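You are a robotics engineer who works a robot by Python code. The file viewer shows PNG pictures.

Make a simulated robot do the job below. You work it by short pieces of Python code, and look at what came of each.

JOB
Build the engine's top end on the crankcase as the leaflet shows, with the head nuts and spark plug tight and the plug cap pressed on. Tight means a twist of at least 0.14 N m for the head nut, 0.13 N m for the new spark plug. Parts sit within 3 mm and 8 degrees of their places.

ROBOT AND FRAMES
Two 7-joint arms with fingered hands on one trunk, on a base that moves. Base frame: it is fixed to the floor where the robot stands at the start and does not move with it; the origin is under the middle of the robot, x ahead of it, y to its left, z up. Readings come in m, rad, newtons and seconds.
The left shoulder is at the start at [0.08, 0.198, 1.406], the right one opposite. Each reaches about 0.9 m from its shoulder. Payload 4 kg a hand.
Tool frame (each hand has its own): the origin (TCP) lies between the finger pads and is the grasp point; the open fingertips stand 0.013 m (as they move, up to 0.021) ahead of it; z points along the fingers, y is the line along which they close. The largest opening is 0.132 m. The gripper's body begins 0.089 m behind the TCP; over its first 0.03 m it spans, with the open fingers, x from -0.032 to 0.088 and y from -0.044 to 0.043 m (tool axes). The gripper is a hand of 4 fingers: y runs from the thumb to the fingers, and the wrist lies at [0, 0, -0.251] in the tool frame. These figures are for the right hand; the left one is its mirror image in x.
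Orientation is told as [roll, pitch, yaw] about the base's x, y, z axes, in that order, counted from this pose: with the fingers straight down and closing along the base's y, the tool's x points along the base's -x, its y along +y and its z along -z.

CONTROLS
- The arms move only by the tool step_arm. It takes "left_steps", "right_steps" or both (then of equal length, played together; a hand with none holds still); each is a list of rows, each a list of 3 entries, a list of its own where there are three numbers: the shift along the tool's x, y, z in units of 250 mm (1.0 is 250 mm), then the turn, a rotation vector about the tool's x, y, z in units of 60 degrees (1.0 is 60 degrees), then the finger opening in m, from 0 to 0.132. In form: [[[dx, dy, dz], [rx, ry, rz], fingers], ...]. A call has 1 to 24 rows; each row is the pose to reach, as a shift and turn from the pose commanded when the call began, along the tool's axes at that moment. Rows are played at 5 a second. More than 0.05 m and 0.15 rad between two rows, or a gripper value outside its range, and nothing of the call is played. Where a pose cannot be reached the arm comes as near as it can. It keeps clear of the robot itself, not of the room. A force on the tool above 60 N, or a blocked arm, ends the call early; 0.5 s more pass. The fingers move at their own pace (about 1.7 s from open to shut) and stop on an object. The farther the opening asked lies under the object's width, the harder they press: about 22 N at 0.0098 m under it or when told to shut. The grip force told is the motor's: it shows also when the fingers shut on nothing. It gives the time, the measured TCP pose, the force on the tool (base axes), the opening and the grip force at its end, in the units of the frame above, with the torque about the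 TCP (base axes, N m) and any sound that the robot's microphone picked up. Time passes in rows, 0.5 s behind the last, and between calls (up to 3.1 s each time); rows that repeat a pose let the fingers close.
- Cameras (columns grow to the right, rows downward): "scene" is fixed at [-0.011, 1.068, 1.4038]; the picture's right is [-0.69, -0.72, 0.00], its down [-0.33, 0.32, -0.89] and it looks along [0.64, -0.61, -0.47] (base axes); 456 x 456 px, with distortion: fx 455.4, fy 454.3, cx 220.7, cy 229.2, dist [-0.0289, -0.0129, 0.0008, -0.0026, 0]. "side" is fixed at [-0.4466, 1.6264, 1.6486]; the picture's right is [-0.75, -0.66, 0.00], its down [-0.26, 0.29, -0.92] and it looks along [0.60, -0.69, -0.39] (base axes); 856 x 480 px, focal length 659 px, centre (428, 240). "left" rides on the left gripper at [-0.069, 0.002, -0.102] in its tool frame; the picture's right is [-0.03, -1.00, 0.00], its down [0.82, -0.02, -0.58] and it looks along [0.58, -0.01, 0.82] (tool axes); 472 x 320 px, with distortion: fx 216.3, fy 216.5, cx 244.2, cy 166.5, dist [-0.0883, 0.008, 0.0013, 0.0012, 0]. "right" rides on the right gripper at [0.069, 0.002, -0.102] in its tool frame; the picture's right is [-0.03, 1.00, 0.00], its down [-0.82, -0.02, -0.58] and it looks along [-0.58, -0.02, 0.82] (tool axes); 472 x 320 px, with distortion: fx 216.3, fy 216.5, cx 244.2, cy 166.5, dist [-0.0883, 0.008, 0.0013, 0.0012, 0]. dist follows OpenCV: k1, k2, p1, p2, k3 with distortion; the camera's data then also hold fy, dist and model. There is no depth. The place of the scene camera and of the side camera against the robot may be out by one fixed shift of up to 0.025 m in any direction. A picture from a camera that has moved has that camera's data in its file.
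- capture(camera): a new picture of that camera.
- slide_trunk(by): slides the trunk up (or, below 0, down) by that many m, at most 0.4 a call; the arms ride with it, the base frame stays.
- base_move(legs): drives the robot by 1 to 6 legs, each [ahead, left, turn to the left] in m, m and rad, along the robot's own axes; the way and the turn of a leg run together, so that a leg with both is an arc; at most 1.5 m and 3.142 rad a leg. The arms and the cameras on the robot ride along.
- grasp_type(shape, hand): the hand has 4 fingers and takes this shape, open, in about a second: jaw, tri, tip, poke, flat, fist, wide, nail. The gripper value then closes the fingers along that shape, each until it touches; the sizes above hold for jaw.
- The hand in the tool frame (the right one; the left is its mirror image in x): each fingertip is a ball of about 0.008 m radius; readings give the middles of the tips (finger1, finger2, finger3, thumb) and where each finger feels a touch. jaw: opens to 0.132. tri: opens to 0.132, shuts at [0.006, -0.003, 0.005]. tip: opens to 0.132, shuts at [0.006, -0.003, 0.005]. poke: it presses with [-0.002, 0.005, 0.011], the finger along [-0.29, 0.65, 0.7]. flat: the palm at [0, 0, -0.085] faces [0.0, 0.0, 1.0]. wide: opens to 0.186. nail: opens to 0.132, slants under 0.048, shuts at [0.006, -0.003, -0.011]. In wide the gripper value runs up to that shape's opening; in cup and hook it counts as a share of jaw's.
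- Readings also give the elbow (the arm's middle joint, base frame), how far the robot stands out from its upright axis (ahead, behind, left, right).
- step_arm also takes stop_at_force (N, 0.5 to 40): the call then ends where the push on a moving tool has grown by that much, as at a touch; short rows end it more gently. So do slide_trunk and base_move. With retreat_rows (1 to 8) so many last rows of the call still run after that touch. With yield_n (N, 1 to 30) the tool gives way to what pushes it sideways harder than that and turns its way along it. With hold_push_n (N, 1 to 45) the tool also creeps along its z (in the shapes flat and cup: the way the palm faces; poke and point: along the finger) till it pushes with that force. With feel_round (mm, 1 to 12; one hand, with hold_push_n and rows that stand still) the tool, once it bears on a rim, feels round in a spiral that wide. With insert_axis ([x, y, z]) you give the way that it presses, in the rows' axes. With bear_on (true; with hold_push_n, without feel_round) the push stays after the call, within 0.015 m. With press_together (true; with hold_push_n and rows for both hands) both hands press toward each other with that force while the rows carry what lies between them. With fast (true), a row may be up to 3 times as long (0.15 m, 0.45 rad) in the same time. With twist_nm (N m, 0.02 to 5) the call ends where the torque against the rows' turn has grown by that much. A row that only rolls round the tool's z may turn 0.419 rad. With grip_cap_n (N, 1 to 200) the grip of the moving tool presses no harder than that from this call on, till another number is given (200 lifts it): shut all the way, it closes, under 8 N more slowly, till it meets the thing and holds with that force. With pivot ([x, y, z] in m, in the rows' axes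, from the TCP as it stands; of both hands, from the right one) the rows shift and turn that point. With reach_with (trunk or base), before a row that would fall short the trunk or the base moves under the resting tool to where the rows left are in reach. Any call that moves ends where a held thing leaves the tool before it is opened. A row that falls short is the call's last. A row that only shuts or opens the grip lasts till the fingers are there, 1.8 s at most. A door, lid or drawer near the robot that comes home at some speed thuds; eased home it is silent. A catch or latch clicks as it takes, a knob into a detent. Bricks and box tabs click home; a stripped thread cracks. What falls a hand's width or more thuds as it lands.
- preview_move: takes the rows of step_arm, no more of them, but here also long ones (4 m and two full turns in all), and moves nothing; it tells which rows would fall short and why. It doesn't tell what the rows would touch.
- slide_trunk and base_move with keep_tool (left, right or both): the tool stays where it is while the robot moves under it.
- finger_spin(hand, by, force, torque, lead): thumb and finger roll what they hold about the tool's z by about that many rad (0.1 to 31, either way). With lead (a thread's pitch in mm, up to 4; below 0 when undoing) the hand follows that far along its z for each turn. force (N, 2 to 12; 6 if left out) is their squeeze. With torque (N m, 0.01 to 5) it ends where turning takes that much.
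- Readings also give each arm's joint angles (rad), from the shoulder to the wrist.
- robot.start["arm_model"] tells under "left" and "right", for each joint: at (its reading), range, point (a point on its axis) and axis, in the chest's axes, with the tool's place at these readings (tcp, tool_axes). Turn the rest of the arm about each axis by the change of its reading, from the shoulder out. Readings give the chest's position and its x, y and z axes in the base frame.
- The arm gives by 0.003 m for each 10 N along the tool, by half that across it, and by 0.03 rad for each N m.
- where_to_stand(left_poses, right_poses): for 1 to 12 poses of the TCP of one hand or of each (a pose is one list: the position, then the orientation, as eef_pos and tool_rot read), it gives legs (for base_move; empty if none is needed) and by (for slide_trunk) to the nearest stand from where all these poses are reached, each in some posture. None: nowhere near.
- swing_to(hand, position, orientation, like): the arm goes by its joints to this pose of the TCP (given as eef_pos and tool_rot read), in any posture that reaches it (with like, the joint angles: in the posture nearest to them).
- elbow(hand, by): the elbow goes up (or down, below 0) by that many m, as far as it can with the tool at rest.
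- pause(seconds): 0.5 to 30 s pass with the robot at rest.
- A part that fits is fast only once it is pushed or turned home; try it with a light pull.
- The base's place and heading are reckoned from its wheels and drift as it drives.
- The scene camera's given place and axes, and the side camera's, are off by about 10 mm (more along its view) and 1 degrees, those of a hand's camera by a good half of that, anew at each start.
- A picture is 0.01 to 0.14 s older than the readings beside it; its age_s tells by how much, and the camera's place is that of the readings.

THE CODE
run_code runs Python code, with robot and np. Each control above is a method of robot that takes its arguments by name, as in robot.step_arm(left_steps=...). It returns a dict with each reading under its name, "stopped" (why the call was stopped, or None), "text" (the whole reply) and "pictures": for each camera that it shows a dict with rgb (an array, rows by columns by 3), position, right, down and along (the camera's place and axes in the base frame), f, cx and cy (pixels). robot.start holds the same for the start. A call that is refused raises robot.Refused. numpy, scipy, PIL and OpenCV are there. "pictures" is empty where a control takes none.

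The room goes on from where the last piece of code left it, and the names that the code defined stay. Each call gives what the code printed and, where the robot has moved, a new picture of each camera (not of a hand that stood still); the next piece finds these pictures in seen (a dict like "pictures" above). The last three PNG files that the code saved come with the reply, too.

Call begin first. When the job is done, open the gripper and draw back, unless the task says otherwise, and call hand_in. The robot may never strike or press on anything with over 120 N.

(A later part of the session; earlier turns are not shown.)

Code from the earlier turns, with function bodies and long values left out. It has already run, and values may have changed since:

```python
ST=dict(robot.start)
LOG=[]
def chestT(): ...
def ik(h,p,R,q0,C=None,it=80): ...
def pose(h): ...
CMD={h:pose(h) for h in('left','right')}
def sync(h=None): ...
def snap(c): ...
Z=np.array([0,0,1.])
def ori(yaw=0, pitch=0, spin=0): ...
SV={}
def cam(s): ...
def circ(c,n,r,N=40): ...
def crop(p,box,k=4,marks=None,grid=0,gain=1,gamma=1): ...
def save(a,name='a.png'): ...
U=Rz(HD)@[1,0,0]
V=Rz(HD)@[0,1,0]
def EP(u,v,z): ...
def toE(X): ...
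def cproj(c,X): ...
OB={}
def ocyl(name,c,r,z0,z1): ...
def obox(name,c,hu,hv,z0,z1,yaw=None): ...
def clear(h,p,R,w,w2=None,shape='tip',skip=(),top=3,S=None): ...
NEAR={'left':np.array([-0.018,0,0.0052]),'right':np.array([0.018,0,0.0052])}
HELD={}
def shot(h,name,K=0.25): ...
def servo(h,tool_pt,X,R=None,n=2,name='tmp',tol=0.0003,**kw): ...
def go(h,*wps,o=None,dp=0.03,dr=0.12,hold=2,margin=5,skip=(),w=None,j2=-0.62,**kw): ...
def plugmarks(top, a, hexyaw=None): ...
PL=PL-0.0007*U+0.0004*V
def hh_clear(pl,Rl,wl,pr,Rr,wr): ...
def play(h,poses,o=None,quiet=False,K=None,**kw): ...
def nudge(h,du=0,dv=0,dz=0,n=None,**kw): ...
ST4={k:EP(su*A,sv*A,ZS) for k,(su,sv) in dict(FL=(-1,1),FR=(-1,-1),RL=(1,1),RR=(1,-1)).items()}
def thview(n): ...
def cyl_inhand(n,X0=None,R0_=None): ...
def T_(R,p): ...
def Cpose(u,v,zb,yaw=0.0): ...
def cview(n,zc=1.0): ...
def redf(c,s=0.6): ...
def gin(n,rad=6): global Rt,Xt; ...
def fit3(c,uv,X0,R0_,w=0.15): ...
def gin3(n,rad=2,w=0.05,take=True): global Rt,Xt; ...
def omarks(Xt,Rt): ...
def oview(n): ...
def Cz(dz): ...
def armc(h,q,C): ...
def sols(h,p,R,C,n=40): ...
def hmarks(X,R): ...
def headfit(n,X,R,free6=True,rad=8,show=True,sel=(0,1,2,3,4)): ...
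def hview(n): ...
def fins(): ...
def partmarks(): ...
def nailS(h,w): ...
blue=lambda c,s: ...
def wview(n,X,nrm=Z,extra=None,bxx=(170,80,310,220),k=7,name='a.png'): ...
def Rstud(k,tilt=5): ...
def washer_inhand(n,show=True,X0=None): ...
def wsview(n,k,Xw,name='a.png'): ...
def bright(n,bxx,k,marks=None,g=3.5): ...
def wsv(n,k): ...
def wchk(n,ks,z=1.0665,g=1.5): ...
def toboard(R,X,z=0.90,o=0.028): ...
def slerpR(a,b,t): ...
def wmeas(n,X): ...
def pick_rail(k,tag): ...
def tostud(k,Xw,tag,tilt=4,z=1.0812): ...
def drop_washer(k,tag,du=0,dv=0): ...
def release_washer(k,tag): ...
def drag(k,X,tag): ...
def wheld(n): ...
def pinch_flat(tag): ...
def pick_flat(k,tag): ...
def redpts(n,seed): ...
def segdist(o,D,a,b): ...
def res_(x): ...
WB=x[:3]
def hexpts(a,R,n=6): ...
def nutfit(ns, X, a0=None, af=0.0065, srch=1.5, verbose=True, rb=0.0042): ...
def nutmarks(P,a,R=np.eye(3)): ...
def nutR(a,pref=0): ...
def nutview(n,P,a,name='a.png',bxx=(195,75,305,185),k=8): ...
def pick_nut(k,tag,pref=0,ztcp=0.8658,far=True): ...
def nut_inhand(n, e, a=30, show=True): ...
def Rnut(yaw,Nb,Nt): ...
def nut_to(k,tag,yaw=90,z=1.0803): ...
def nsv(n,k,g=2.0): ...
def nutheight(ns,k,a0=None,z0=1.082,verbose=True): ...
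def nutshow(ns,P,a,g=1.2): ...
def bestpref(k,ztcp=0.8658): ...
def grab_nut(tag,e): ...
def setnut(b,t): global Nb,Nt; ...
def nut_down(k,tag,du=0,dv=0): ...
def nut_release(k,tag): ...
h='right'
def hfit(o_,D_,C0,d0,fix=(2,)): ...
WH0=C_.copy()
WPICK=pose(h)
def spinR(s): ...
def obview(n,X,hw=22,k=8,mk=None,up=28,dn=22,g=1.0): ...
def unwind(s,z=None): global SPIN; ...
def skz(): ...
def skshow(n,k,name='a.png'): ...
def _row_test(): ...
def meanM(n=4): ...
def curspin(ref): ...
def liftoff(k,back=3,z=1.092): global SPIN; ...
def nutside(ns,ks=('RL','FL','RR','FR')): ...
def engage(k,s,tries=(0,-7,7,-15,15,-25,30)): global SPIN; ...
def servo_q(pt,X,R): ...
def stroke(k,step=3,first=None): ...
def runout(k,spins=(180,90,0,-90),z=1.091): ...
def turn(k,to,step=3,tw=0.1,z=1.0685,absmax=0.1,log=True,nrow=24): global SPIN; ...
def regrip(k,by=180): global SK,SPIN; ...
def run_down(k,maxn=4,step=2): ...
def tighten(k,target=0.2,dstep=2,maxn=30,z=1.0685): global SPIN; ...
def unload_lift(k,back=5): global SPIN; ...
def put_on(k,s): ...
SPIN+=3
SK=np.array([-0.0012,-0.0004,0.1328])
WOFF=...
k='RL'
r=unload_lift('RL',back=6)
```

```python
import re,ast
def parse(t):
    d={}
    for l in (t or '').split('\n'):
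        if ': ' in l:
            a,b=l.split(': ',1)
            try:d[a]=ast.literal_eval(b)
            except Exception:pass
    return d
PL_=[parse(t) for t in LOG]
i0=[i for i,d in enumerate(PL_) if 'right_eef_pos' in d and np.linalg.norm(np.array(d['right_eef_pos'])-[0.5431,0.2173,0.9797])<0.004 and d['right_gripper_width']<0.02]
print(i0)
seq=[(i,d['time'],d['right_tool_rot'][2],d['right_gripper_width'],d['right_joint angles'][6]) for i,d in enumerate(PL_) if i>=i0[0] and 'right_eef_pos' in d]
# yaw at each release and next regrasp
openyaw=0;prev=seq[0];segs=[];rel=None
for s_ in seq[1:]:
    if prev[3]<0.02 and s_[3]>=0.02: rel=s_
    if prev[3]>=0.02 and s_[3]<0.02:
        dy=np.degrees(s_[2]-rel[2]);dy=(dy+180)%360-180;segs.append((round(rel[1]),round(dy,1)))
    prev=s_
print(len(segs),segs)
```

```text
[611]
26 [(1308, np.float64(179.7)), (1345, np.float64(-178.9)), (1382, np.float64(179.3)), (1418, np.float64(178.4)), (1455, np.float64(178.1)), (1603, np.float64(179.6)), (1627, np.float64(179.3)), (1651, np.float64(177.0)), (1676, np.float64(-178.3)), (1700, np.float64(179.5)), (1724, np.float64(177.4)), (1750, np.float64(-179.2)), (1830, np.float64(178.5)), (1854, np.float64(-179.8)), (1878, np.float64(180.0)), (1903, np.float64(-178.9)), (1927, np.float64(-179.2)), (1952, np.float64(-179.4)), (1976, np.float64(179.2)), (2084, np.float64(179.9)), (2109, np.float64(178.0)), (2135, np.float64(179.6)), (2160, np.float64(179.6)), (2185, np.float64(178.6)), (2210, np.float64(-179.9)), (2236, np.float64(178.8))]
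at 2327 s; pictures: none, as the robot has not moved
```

```python
print(WB,WH0,WPICK, toE(WB) if len(WB)==3 else None)
r=go('right',(EP(0.031,0.031,1.235),spinR(SPIN)),(EP(0.03,-0.14,1.232),spinR(135)),(EP(-0.02,-0.18,1.14),spinR(90)),dp=0.025,stop_at_force=None) if False else go('right',(EP(0.031,0.031,1.233),spinR(SPIN)),(EP(0.03,-0.14,1.23),spinR(135)),(EP(-0.02,-0.18,1.14),spinR(90)),dp=0.025)
SPIN=90
```

```text
[0.5438 0.2176 0.8789] [0.5438 0.2175 0.9752] (array([0.5431, 0.2173, 0.9797]), array([[ 0.2301, -0.9732,  0.003 ],
       [-0.9732, -0.2301,  0.0048],
       [-0.004 , -0.004 , -1.    ]])) [-0.0901 -0.1889  0.8789]
  pred q [-0.01  0.1   1.47  0.48  1.87  2.83 -1.29] err 0.0002
R t=2331.7 p=[0.6132 0.2404 1.1397] rpy=[ -0.1  -0.1 103.1] F=[-0.02, -0.09, -1.25] M=[-0.01, -0.03, -0.01] w=0.0149 g=22.6 dcmd=[ 3.  -1.5 -0.3] q=[-0.    0.1   1.49  0.46  1.9   2.8  -1.27] cz=1.4124 | right_touch: [[0.0178, 0.0079, 0.0052], [-0.0187, 0.0094, 0.0048], [-0.0176, -0.0083, 0.0052], [0.019, -0.0098, 0.0048]] | stops so far: 3, the hardest at 73 N
at 2332 s; pictures: scene, right, side
```

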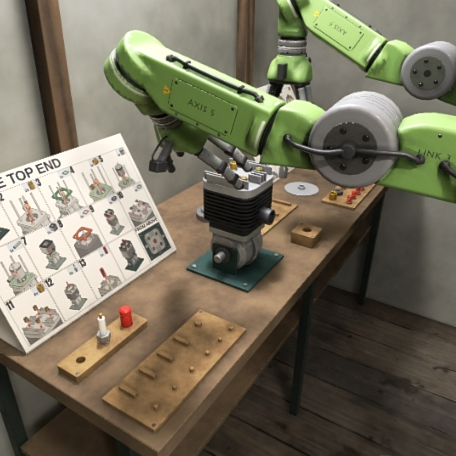

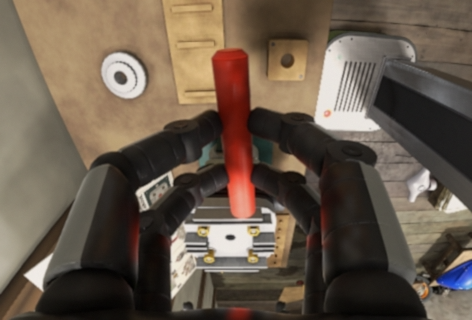

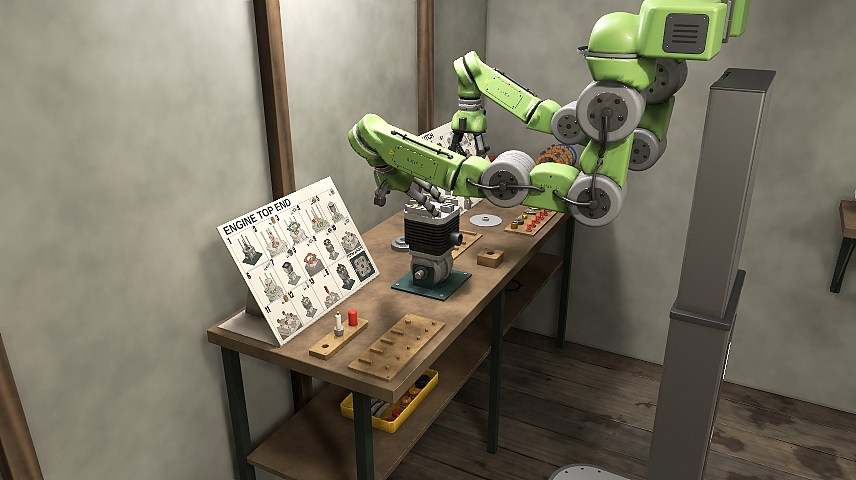

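```python
shot('right','wb0');c=cam('wb0');u_=cproj(c,WB)[0];save(crop(SV['wb0'],(int(u_[0])-30,int(u_[1])-30,int(u_[0])+30,int(u_[1])+30),8,marks=cproj(c,circ(WB,Z,0.011,16))),'b.png')
Rw=ori(0.3,0,90)
r=go('right',(np.r_[WPICK[0][:2],1.10],Rw),(np.r_[WPICK[0][:2],1.025],Rw),dp=0.02)
servo('right',np.zeros(3),np.r_[WPICK[0][:2],1.018],Rw)
p=snap('side');c=cam('side') if 'side' in SV else None
```

```text
pred q [ 0.01 -0.3   1.25  1.04  2.04  2.65 -1.15] err 0.0004
R t=2334.1 p=[0.5422 0.2184 1.0249] rpy=[ -0.1  -0.1 103.1] F=[0.66, -0.05, -1.42] M=[0.01, 0.03, -0.01] w=0.0149 g=22.0 dcmd=[-0.9  1.1 -0.1] q=[ 0.02 -0.34  1.33  0.98  2.09  2.59 -1.1 ] cz=1.411 | right_touch: [[0.0175, 0.0078, 0.0047], [-0.0184, 0.0092, 0.0054], [-0.0178, -0.0076, 0.0051], [0.0175, -0.0097, 0.0048]] | stops so far: 3, the hardest at 73 N
servo err est [0.3 0.1 0.4] meas [0.7 0.2 0.8] F [-0.2, -0.3, -1.5]
at 2335 s; pictures: scene, right, side, b.png
```

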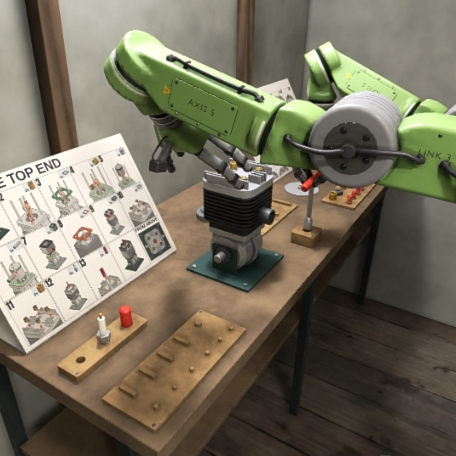

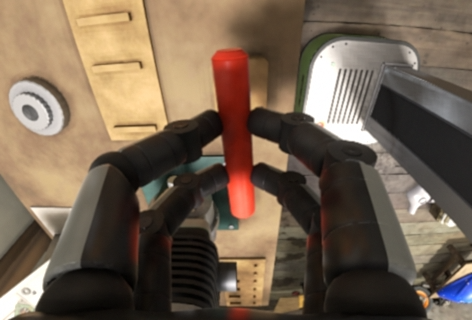

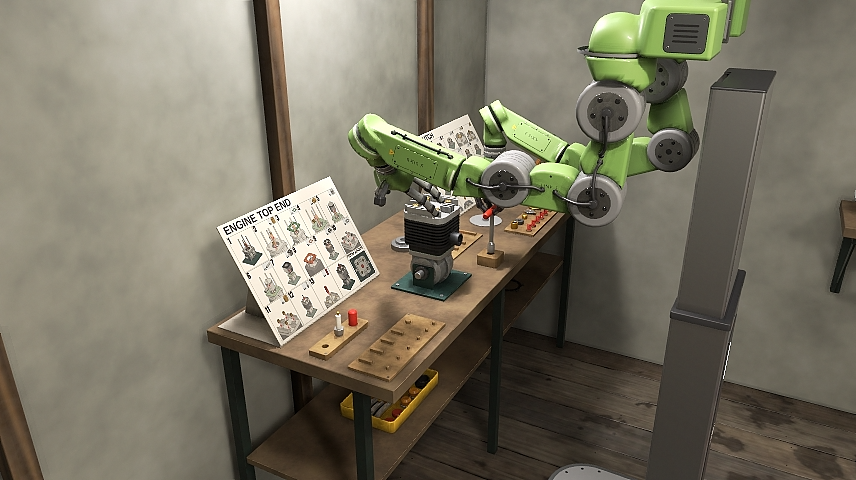

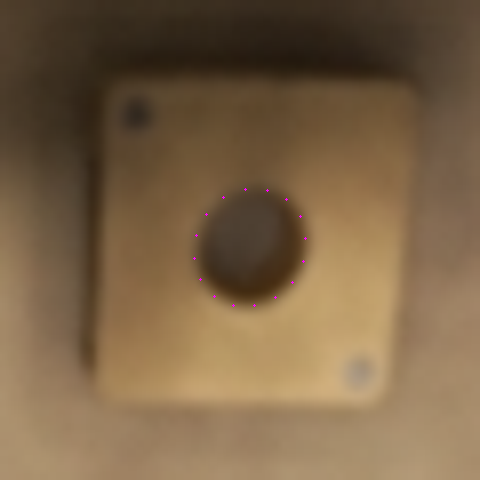

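```python
servo('right',np.zeros(3),np.r_[WB[:2],1.014],Rw)
r=nudge('right',dz=-0.02,n=14,stop_at_force=2.5);print(r['stopped'],skz())
if r['stopped'] and skz()[2]>0.875:
    r=play(h,[CMD[h]]*10,hold_push_n=4,feel_round=2);print(r['text'].split('\n')[-1],skz())
```

```text
servo err est [-0.1 -0.2 -0.3] meas [-0.4 -0.5 -0.7] F [-0.7, -0.3, -1.2]
R t=2338.1 p=[0.5429 0.2165 1.0116] rpy=[ -0.1  -0.1 103.1] F=[-0.6, 0.2, 0.3] M=[-0.01, 0.0, -0.03] w=0.015 g=22.3 dcmd=[-0.8 -0.9 17.9] q=[ 0.02 -0.32  1.27  1.    2.12  2.54 -1.07] cz=1.411 STOP: stopped in row 4 (right hand): the force on the tool changed by as much as was asked; the commanded pose now lies on the row's line, as far along as the tool got | right_touch: [[0.0183, 0.0079, 0.0047], [-0.0197, 0.0091, 0.0051], [-0.0173, -0.0083, 0.0046], [0.0191, -0.0098, 0.0049]] | stops so far: 3, the hardest at 73 N
stopped in row 4 (right hand): the force on the tool changed by as much as was asked; the commanded pose now lies on the row's line, as far along as the tool got [0.5431 0.2167 0.8811]
R t=2352.9 p=[0.5433 0.2159 0.9928] rpy=[ -0.2   0.1 103.1] F=[0.05, -0.04, 0.44] M=[0.05, 0.06, 0.01] w=0.0148 g=21.6 dcmd=[  0.4  -0.6 -18.8] q=[ 0.02 -0.31  1.19  1.04  2.17  2.48 -1.02] cz=1.411 STOP: stopped in row 10 (right hand): it sank and bears again, or is held from two sides; the commanded pose is now the measured one | right_touch: [[0.0181, 0.0085, 0.0047], [-0.0198, 0.0094, 0.0049], [-0.0182, -0.0084, 0.0057], [0.0192, -0.0083, 0.0056]] | the right tool went since the first touch: [-0.0004, -0.0005, -0.0194] | stops so far: 3, the hardest at 73 N
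stopped in row 10 (right hand): it sank and bears again, or is held from two sides; the commanded pose is now the measured one [0.5437 0.2157 0.8623]
at 2353 s; pictures: scene, right, side
```

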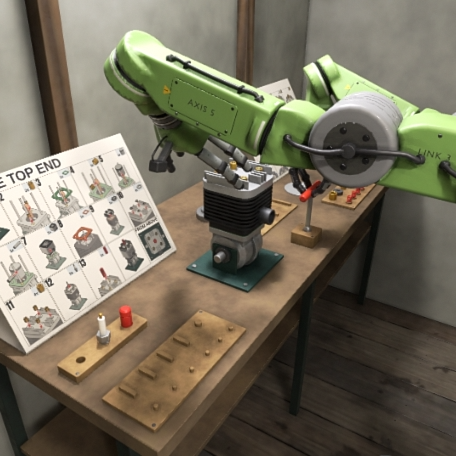

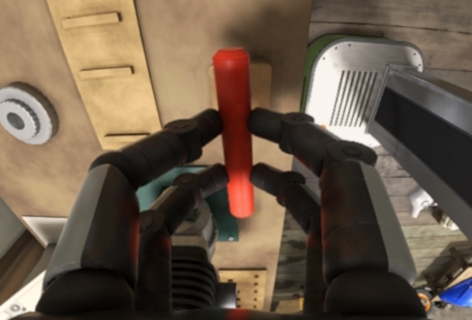

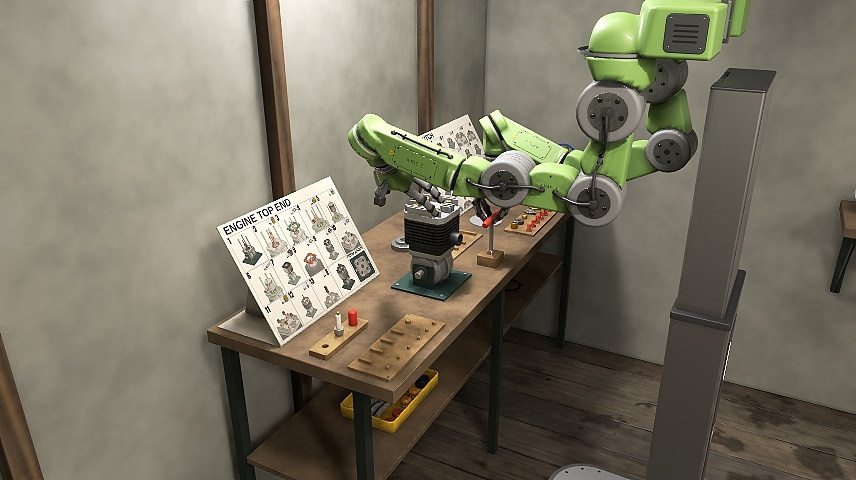

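```python
r=nudge('right',dz=-0.0125,n=10,stop_at_force=3);print(r['stopped'],skz(),meanM(3))
```

```text
R t=2354.0 p=[0.5438 0.2168 0.9923] rpy=[ -0.2   0.1 103.1] F=[0.2, 0.7, -1.3] M=[-0.01, 0.02, 0.01] w=0.015 g=21.5 dcmd=[ 0.5  0.9 12. ] q=[ 0.02 -0.31  1.19  1.04  2.17  2.48 -1.02] cz=1.411 STOP: stopped in row 3 (right hand): the force on the tool changed by as much as was asked; the commanded pose now lies on the row's line, as far along as the tool got | right_touch: [[0.0182, 0.0085, 0.0055], [-0.0193, 0.0086, 0.0053], [-0.0176, -0.0079, 0.0061], [0.0188, -0.0097, 0.0045]] | stops so far: 3, the hardest at 73 N
stopped in row 3 (right hand): the force on the tool changed by as much as was asked; the commanded pose now lies on the row's line, as far along as the tool got [0.5442 0.2166 0.8618] (array([-0.017,  0.007,  0.01 ]), array([ 0.4,  0.5, -1.1]))
at 2356 s; pictures: scene, side
```

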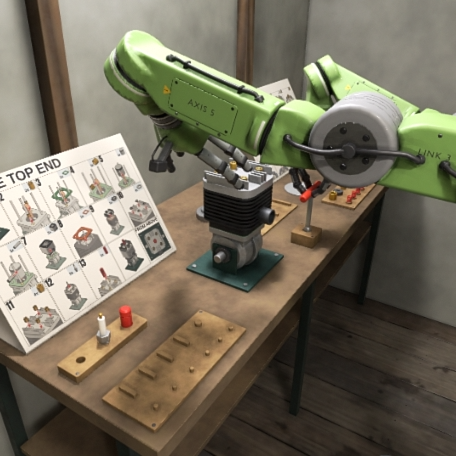

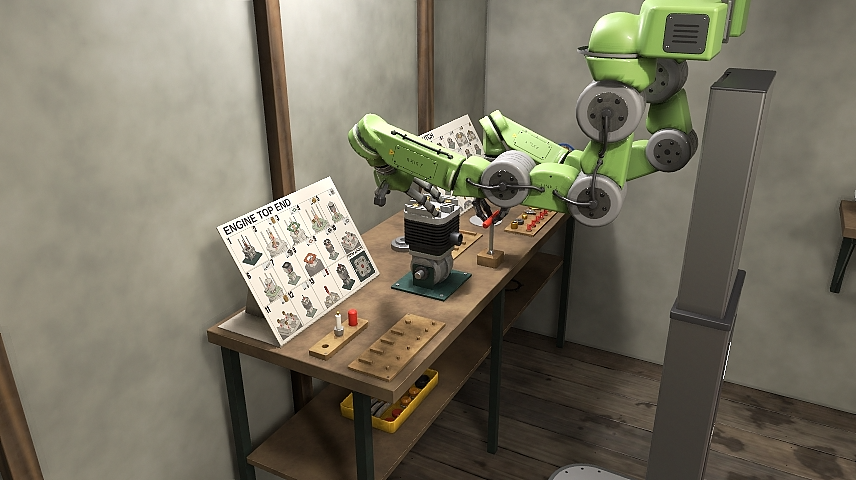

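```python
p=snap('side');a1=crop(p,(465,200,520,280),7);p=snap('scene');a2=crop(p,(280,175,335,255),7);save(np.hstack([a1,a2]),'a.png')
r=play(h,[CMD[h]]*10,hold_push_n=4,feel_round=2);print(skz())
```

```text
R t=2373.4 p=[0.5419 0.2181 0.9825] rpy=[ -0.2   0.1 103.2] F=[-0.06, -0.14, 0.47] M=[0.02, 0.02, -0.01] w=0.0144 g=22.3 dcmd=[-1.9  1.3 -9.8] q=[ 0.02 -0.3   1.14  1.06  2.2   2.45 -0.99] cz=1.4113 | right_touch: [[0.0178, 0.0073, 0.0049], [-0.019, 0.0098, 0.0047], [-0.0186, -0.0091, 0.005], [0.0188, -0.0081, 0.0058]] | the right tool went since the first touch: [0.0001, 0.0006, 0.0004] | stops so far: 3, the hardest at 73 N
[0.5424 0.2181 0.852 ]
at 2373 s; pictures: scene, right, side, a.png
```

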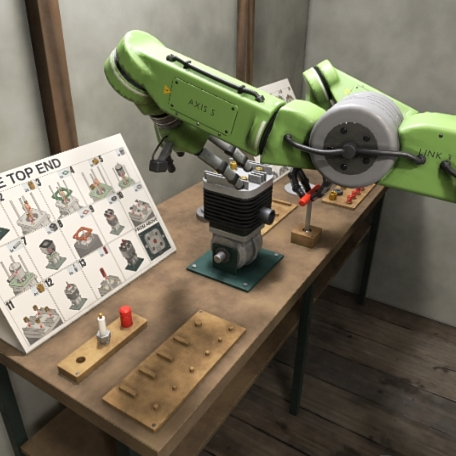

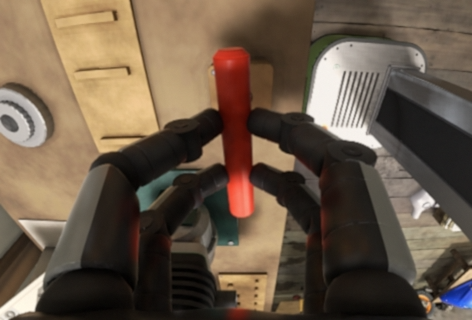

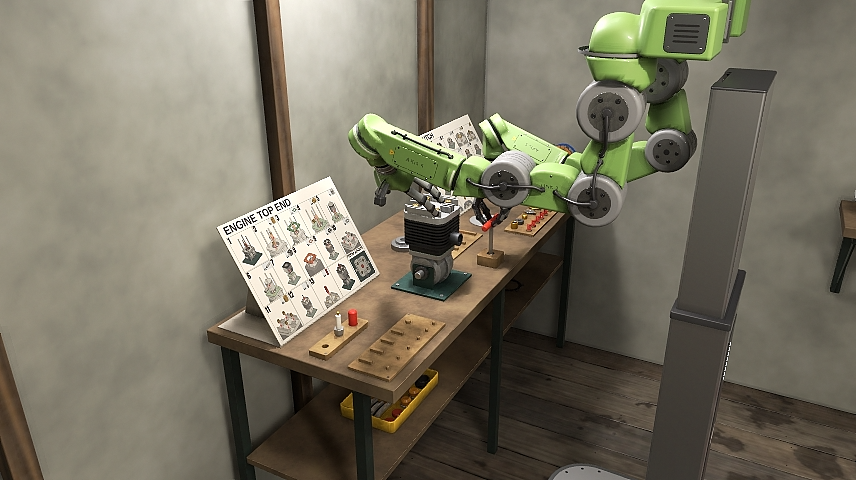

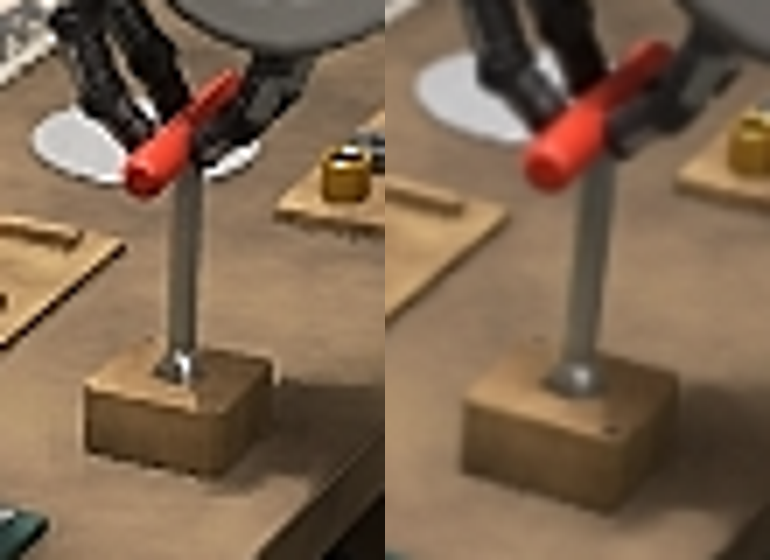

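```python
sync('right');play(h,[CMD[h]]*4,o=0.03,quiet=True);play(h,[CMD[h]]*4,o=0.07)
HELD['right']=None
r=nudge(h,dz=0.06,n=6)
ocyl('wshaft',WB,0.01,0.85,0.975);obox('wrench',WB,0.009,0.056,0.966,0.985)
p=snap('side');a1=crop(p,(465,200,520,280),7);p=snap('scene');a2=crop(p,(280,175,335,255),7);save(np.hstack([a1,a2]),'a.png')
```

```text
R t=2377.2 p=[0.542  0.2181 0.982 ] rpy=[ -0.3   0.2 103.1] F=[-0.17, 0.07, 0.16] M=[-0.03, -0.04, -0.02] w=0.0683 g=0.1 dcmd=[ 0.1  0.  -0.5] q=[ 0.02 -0.3   1.14  1.06  2.2   2.45 -0.99] cz=1.412 | stops so far: 3, the hardest at 73 N
R t=2378.9 p=[0.5426 0.2181 1.0395] rpy=[ -0.3   0.2 103.1] F=[-0.02, 0.05, 0.0] M=[0.03, 0.05, -0.01] w=0.0683 g=0.0 dcmd=[ 0.7  0.  -3. ] q=[ 0.01 -0.34  1.38  0.96  2.04  2.64 -1.14] cz=1.412 | stops so far: 3, the hardest at 73 N
at 2379 s; pictures: scene, right, side, a.png
```

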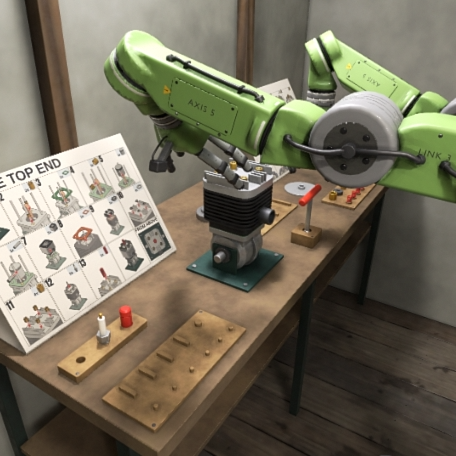

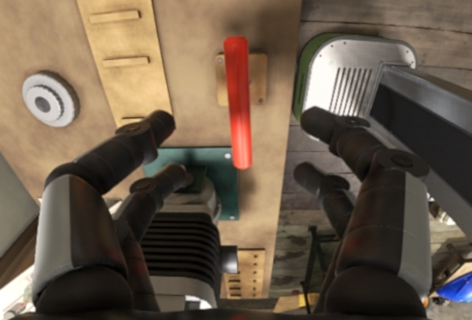

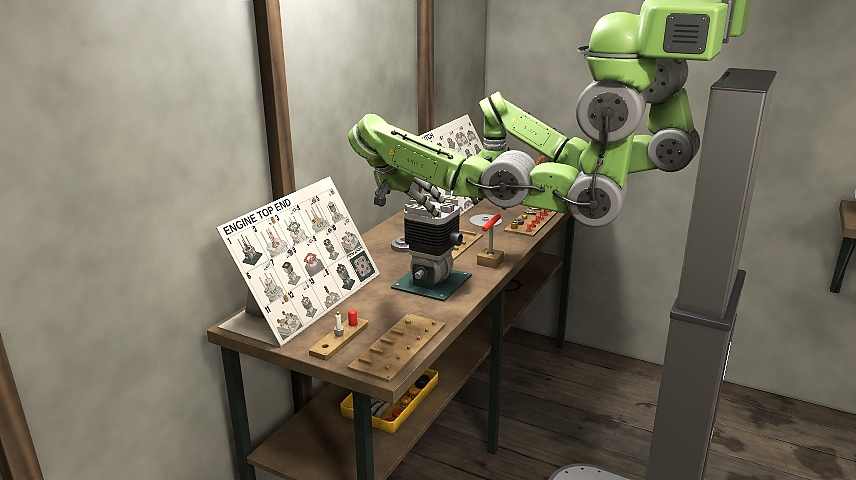

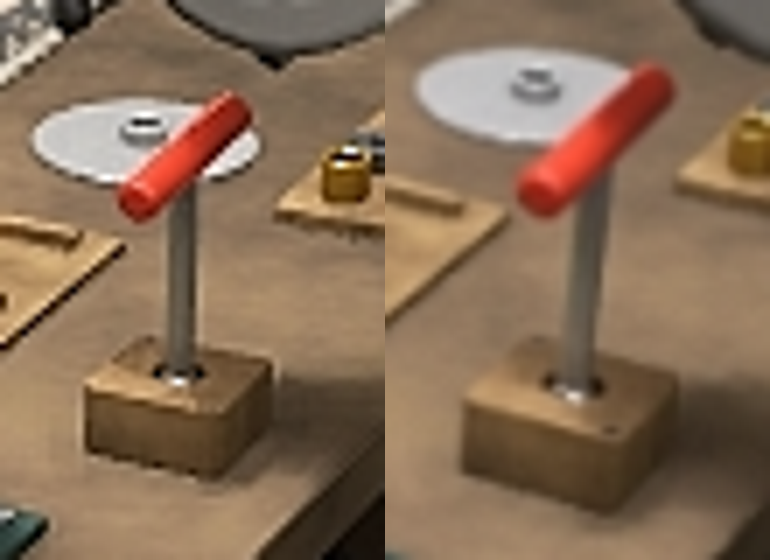

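```python
h='left'
PB_=NEAR['left']
for pit in (0,10,20):
  for yaw in (0,-45,-90,45,90):
    R=ori(yaw,pit,-180);p=np.r_[PL[:2],0.904]-R@PB_
    q,e=ik('left',p,R,np.array([0.1,0.0,1.3,0.5,1.7,-2.4,-0.3]),chestT(),it=200)
    print(pit,yaw,clear('left',p,R,0.035,shape='jaw',skip=('plug','plug2','plug3')),np.round(q,2),round(e,4))
print([ (j['range']) for j in robot.start['arm_model']['left']['joints']] if 'joints' in robot.start['arm_model']['left'] else robot.start['arm_model']['left'])
```

```text
0 0 [(9.2, 'cap'), (32.2, 'plugboard'), (46.2, 'table')] [ 0.27  0.74  0.14  0.66  0.59 -1.86 -1.22] 0.0
0 -45 [(-1.9, 'cap'), (32.2, 'plugboard'), (46.2, 'table')] [ 0.25  0.74  0.01  0.84  0.63 -1.94 -1.95] 0.0
0 -90 [(11.8, 'cap'), (32.2, 'plugboard'), (46.2, 'table')] [ 0.25  0.74 -0.13  1.04  0.68 -2.03 -2.69] 0.0
0 45 [(21.4, 'cap'), (32.2, 'plugboard'), (46.2, 'table')] [ 0.3   0.66  0.36  0.47  0.56 -1.79 -0.5 ] 0.0
0 90 [(32.2, 'plugboard'), (40.9, 'cap'), (46.2, 'table')] [ 0.31  0.56  0.58  0.32  0.54 -1.75  0.25] 0.0
10 0 [(9.2, 'cap'), (32.2, 'plugboard'), (46.2, 'table')] [ 0.29  0.44  0.36  0.85  0.61 -1.8  -1.28] 0.0001
10 -45 [(4.3, 'cap'), (32.2, 'plugboard'), (46.2, 'table')] [ 0.32  0.57  0.17  0.91  0.77 -1.91 -2.03] 0.0
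10 -90 [(14.8, 'cap'), (32.2, 'plugboard'), (46.2, 'table')] [ 0.33  0.77 -0.08  0.92  0.85 -2.04 -2.75] 0.0
10 45 [(20.8, 'cap'), (32.2, 'plugboard'), (46.2, 'table')] [ 0.25  0.39  0.56  0.64  0.44 -1.74 -0.47] 0.0
10 90 [(32.2, 'plugboard'), (40.8, 'cap'), (46.2, 'table')] [ 0.23  0.48  0.64  0.37  0.37 -1.75  0.35] 0.0
20 0 [(9.1, 'cap'), (32.2, 'plugboard'), (46.2, 'table')] [ 0.32  0.23  0.48  1.    0.59 -1.64 -1.37] 0.0
20 -45 [(10.4, 'cap'), (32.2, 'plugboard'), (46.2, 'table')] [ 0.4   0.45  0.27  0.94  0.9  -1.84 -2.14] 0.0
20 -90 [(19.3, 'cap'), (32.2, 'plugboard'), (46.2, 'table')] [ 0.4   0.86 -0.09  0.73  0.99 -2.   -2.85] 0.0001
20 45 [(19.6, 'cap'), (32.2, 'plugboard'), (46.2, 'table')] [ 0.21  0.2   0.65  0.79  0.29 -1.62 -0.47] 0.0001
20 90 [(32.2, 'plugboard'), (40.8, 'cap'), (46.2, 'table')] [ 0.15  0.44  0.65  0.4   0.19 -1.74  0.45] 0.0001
{'at': [1.25, -0.68923, 1.14127, 1.55544, 1.13394, -2.68327, 1.45491], 'range': [[-1.8675, 1.8675], [-1.15192, 2.16421], [-0.45379, 1.65806], [0.03491, 2.56563], [-2.86234, 2.86234], [-2.86234, 2.86234], [-3.00197, 3.00197]], 'point': [[0.0785, 0.1961, 0.1005], [0.0786, 0.1962, 0.0004], [0.0451, 0.095, -0.1293], [0.0786, 0.1955, -0.2645], [0.1113, 0.2939, -0.2557], [0.1705, 0.4722, -0.1677], [0.1705, 0.4724, -0.2377]], 'axis': [[-0.001, -0.001, 1.0], [0.949, -0.3154, 0.0006], [0.949, -0.3154, 0.0006], [0.949, -0.3154, 0.0006], [-0.2854, -0.8594, -0.4242], [0.0996, -0.8611, 0.4986], [-0.0008, -0.0019, 1.0]], 'slides': [False, False, False, False, False, False, False], 'tcp': [0.1707, 0.4727, -0.4191], 'tool_axes': [[-1.0, 0.0002, -0.0008], [0.0002, 1.0, 0.0019], [0.0008, 0.0019, -1.0]]}
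at 2379 s; pictures: none, as the robot has not moved
```

```python
sync('left');RP=ori(90,0,-180)
go('left',(EP(0,0.19,1.13),ori(-60,25,-180)),(EP(0.02,0.28,1.08),ori(10,8,-180)),(np.r_[PL[:2],1.0]-RP@PB_,RP),o=0.04)
shot('left','pl0')
go('right',(EP(-0.07,-0.17,1.10),ori(90,10,0)),(EP(0,-0.125,1.12),ori(90,40,0)),o=0.132)
shot('right','ro0')
```

```text
pred q [ 0.31  0.5   1.01  0.06  0.62 -1.92  0.34] err 0.0
L t=2386.2 p=[0.5551 0.7996 1.0049] rpy=[ -0.1   0.  -77.1] F=[0.24, 0.55, -0.16] M=[0.0, -0.04, -0.01] w=0.0398 g=0.1 dcmd=[ 0.6 -2.3 -0.3] q=[ 0.3   0.49  1.04  0.06  0.63 -1.94  0.35] cz=1.4071 | stops so far: 3, the hardest at 73 N
  pred q [ 0.2   0.26  0.96  0.78  2.71  2.77 -1.09] err 0.0001
R t=2388.7 p=[0.618  0.3011 1.1187] rpy=[  0.4 -39.8 102.9] F=[0.34, 0.46, 0.43] M=[-0.02, -0.02, 0.01] w=0.1309 g=0.1 dcmd=[ 0.6  1.1 -1.3] q=[ 0.2   0.23  1.06  0.67  2.76  2.69 -1.05] cz=1.4098 | stops so far: 3, the hardest at 73 N
at 2389 s; pictures: scene, right, left, side
```

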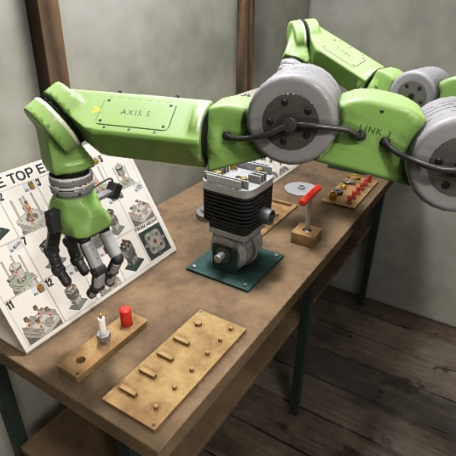

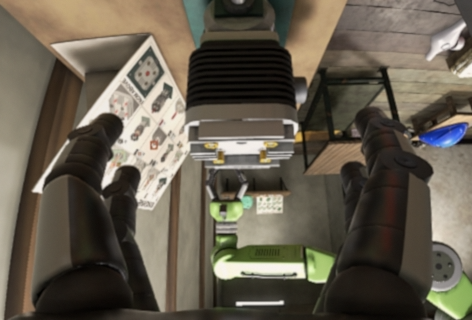

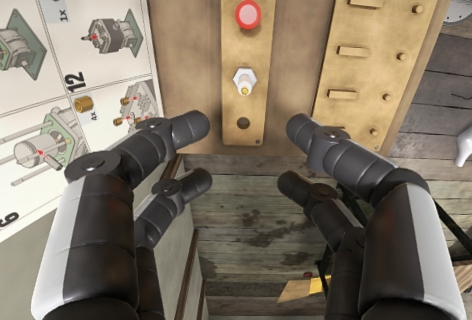

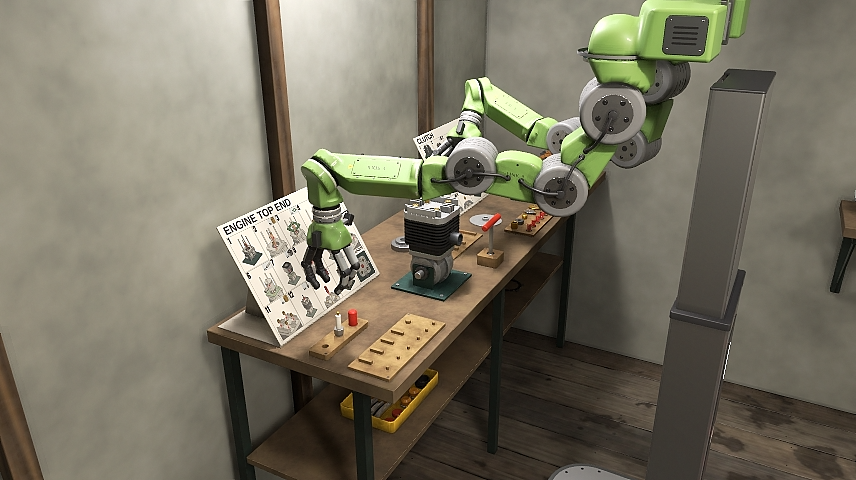

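```python
h='left'
def plugview(n,top,a=-Z,k=6,hw=35,up=75,dn=35):
    c=cam(n);u_=cproj(c,top)[0];return crop(SV[n],(u_[0]-hw,u_[1]-up,u_[0]+hw,u_[1]+dn),k,marks=cproj(c,plugmarks(top,a)))
R1=ori(20,0,-180)
go('left',(np.r_[PL[:2],0.945]-R1@PB_,R1),quiet=True);shot('left','pl1');shot('left','pl1')
go('left',(np.r_[PL[:2],0.945]-RP@PB_,RP),quiet=True);shot('left','pl2');shot('left','pl2')
save(np.hstack([plugview(n,PL) for n in('pl0','pl1','pl2')]),'a.png')
```

```text
at 2394 s; pictures: scene, left, side, a.png
```

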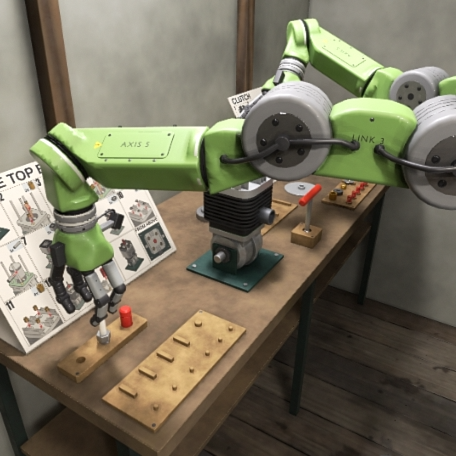

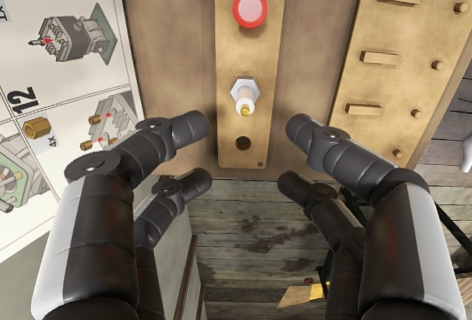

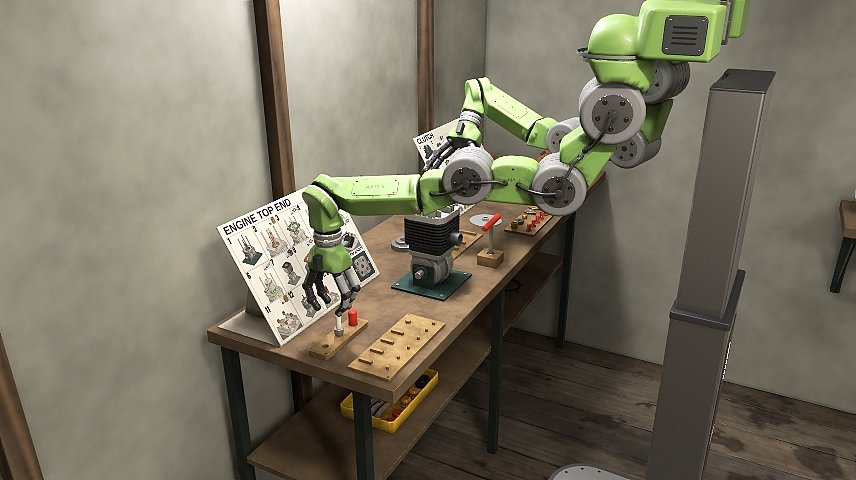

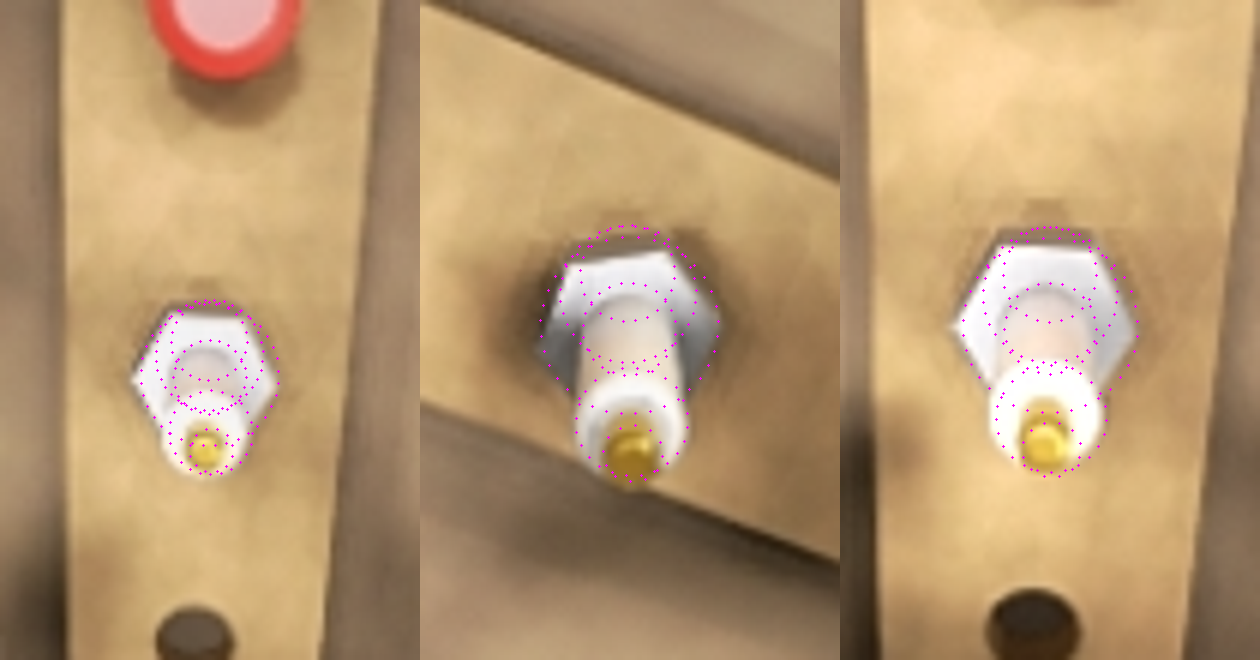

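```python
PL2=PL+0.0006*U-0.0002*V
play(h,[CMD[h]]*2,o=0.03,quiet=True)
go('left',(np.r_[PL2[:2],0.915]-RP@PB_,RP),dp=0.008,skip=('plug','plug2','plug3'),quiet=True,stop_at_force=3)
servo('left',PB_,np.r_[PL2[:2],0.903],RP,n=3,name='pl3')
c=cam('pl3');u_=cproj(c,PL2)[0]
save(crop(SV['pl3'],(u_[0]-70,u_[1]-90,u_[0]+70,u_[1]+40),6,marks=cproj(c,plugmarks(PL2,-Z))),'a.png')
```

```text
servo err est [ 0.1 -0.  -0. ] meas [ 0.2 -0.  -0.1] F [-0.2, 0.1, -0.2]
at 2400 s; pictures: scene, left, side, a.png
```

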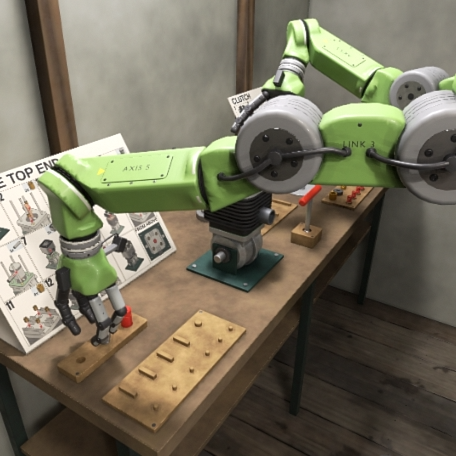

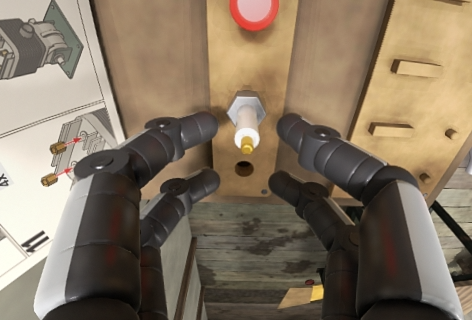

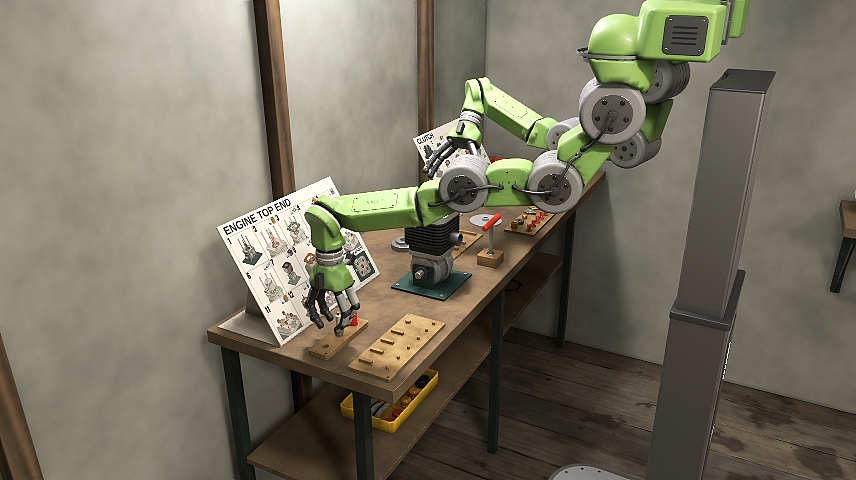

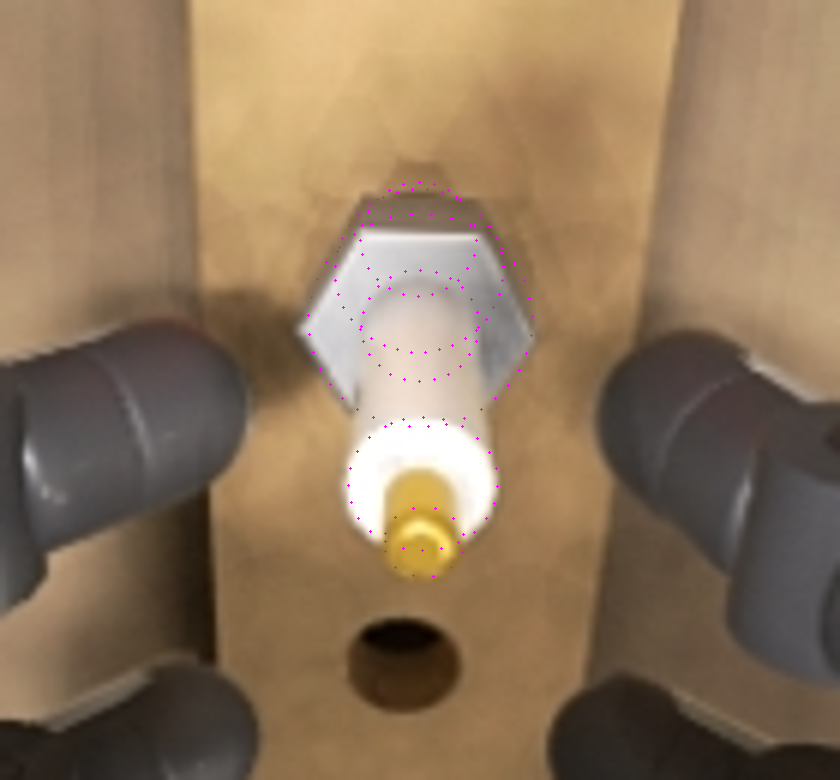

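```python
r=play(h,[CMD[h]]*8,o=0.0,grip_cap_n=12);shot(h,'pl4',K=0)
if r.get('left_touch') and r['left_touch'][0] and r['left_touch'][3]:
    r=nudge(h,dz=0.03,n=12,stop_at_force=4);shot(h,'pl5')
TOPT=PB_+np.array([0,0,-0.021])
def heldview(n,k=6):
    c=cam(n);p_,R_=c['tp'];top=p_+R_@TOPT;u_=cproj(c,top)[0];return crop(SV[n],(u_[0]-50,u_[1]-90,u_[0]+50,u_[1]+30),k,marks=cproj(c,plugmarks(top,R_[:,2])))
save(np.hstack([heldview('pl4'),heldview('pl5')]),'a.png')
```

```text
L t=2402.8 p=[0.5558 0.8016 0.9083] rpy=[  0.1   0.5 -76.9] F=[-0.04, -0.09, 0.1] M=[0.03, -0.01, 0.02] w=0.0023 g=8.3 dcmd=[ 0.6 -0.2  0.1] q=[ 0.3   0.56  0.72  0.11  0.49 -1.65  0.22] cz=1.4097 | left_touch: [[-0.0172, 0.0068, 0.0049], None, None, [-0.0182, -0.0038, 0.0053]] | stops so far: 3, the hardest at 73 N
L t=2406.0 p=[0.5543 0.8013 0.9389] rpy=[  0.1   0.5 -76.9] F=[-0.27, -0.18, -0.47] M=[0.01, -0.02, 0.02] w=0.0023 g=8.0 dcmd=[-0.9 -0.5  0.7] q=[ 0.3   0.51  0.86  0.09  0.53 -1.74  0.26] cz=1.4098 | left_touch: [[-0.0168, 0.0071, 0.0055], None, None, [-0.0181, -0.004, 0.0056]] | stops so far: 3, the hardest at 73 N
at 2406 s; pictures: scene, left, side, a.png
```

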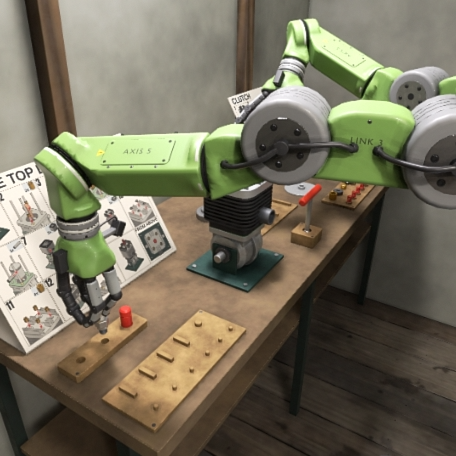

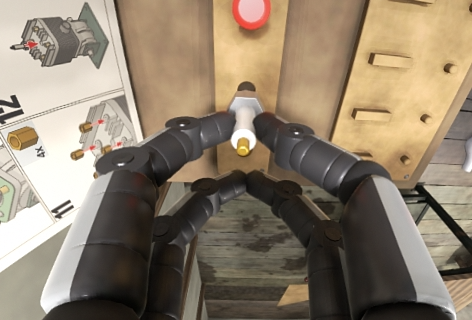

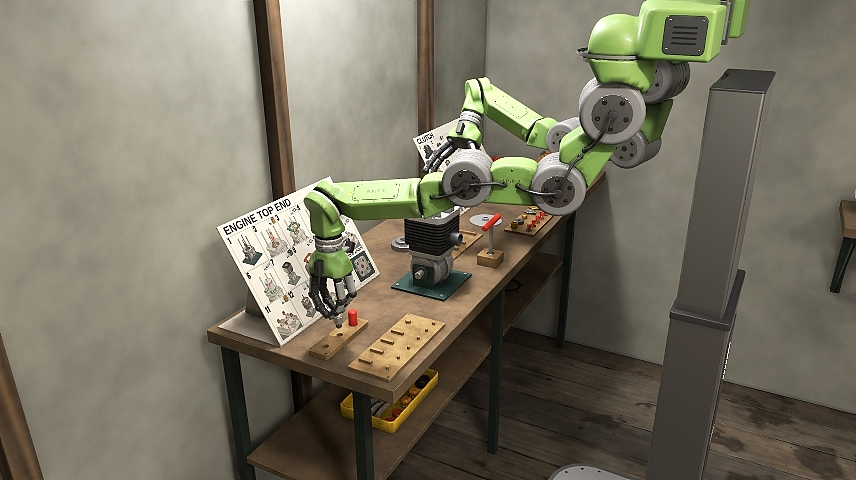

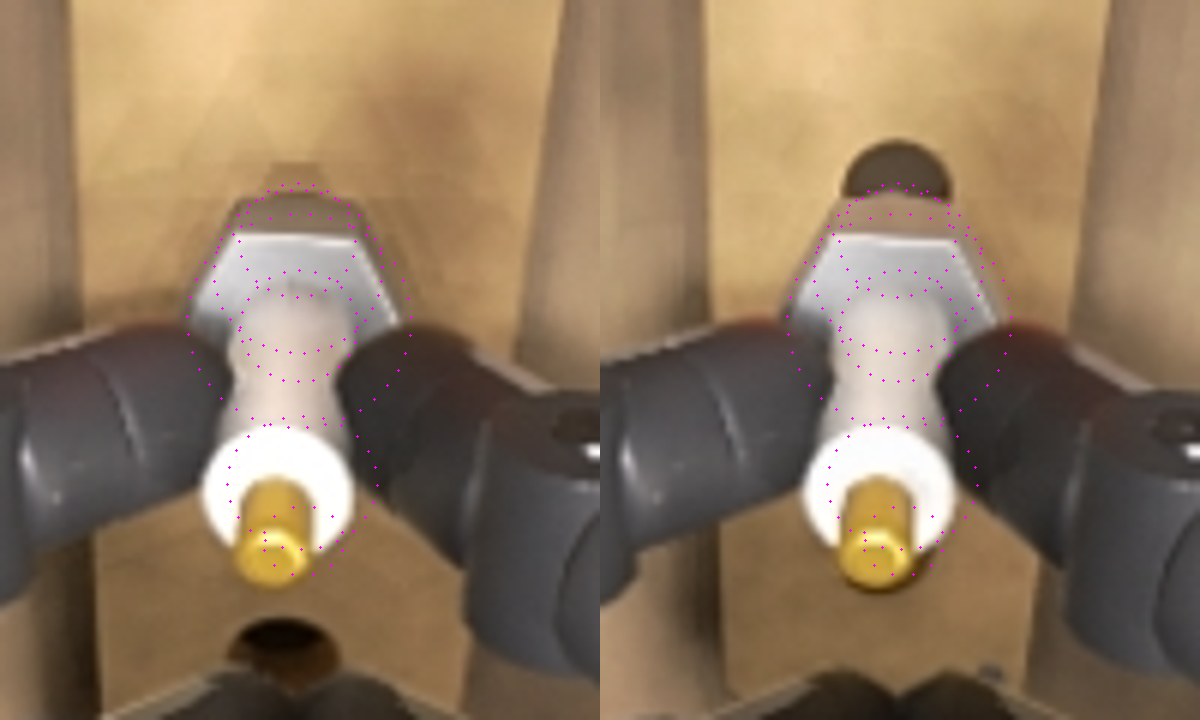

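```python
HELD['left']=np.array([[-0.018,0.001,0.0052+d,r_] for d,r_ in((0.01,.006),(0.02,.006),(0.029,.0125),(0.036,.011),(0.044,.007))])
for kk in('plug','plug2','plug3'):OB.pop(kk,None)
BOT=np.array([-0.018,0.001,0.0562])
X=EP(0,0,1.10)
for yaw in(170,90,0,-90,-140):
    R=ori(yaw,0,-180);print(yaw,hh_clear(X-R@BOT,R,0.03,*pose('right'),0.132),hh_clear(X-0.045*Z-R@BOT,R,0.03,*pose('right'),0.132))
go('left',(np.r_[PL2[:2],1.0]-RP@PB_,RP),(EP(0.01,0.2,1.10)-RP@BOT,RP),(X-RP@BOT,RP),dp=0.025)
shot('left','pl6');sync('right');shot('right','ro1')
def sideview(n,X,hw=30,up=45,dn=25,k=8,mk=None): return obview(n,X,hw=hw,k=k,mk=mk,up=up,dn=dn)
p_,R_=pose('left');save(sideview('ro1',EP(0,0,1.11),up=60,dn=55,hw=40,k=7,mk=plugmarks(p_+R_@TOPT,R_[:,2])),'a.png')
```

```text
170 79.9 60.2
90 96.7 82.0
0 72.2 58.4
-90 72.0 61.3
-140 76.8 70.2
  pred q [-0.38  0.43  1.42  0.06  0.96 -2.47  1.37] err 0.0
L t=2411.5 p=[0.5827 0.4413 1.1557] rpy=[  0.   -0.1 -77. ] F=[-0.08, -0.03, -0.27] M=[0.04, 0.02, 0.02] w=0.0028 g=12.4 dcmd=[-1.8  2.2 -0.5] q=[-0.37  0.43  1.45  0.02  0.94 -2.44  1.34] cz=1.4098 | left_touch: [[-0.0161, 0.0075, 0.0046], None, None, [-0.0178, -0.0041, 0.0054]] | stops so far: 3, the hardest at 73 N
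at 2412 s; pictures: scene, left, side, a.png
```

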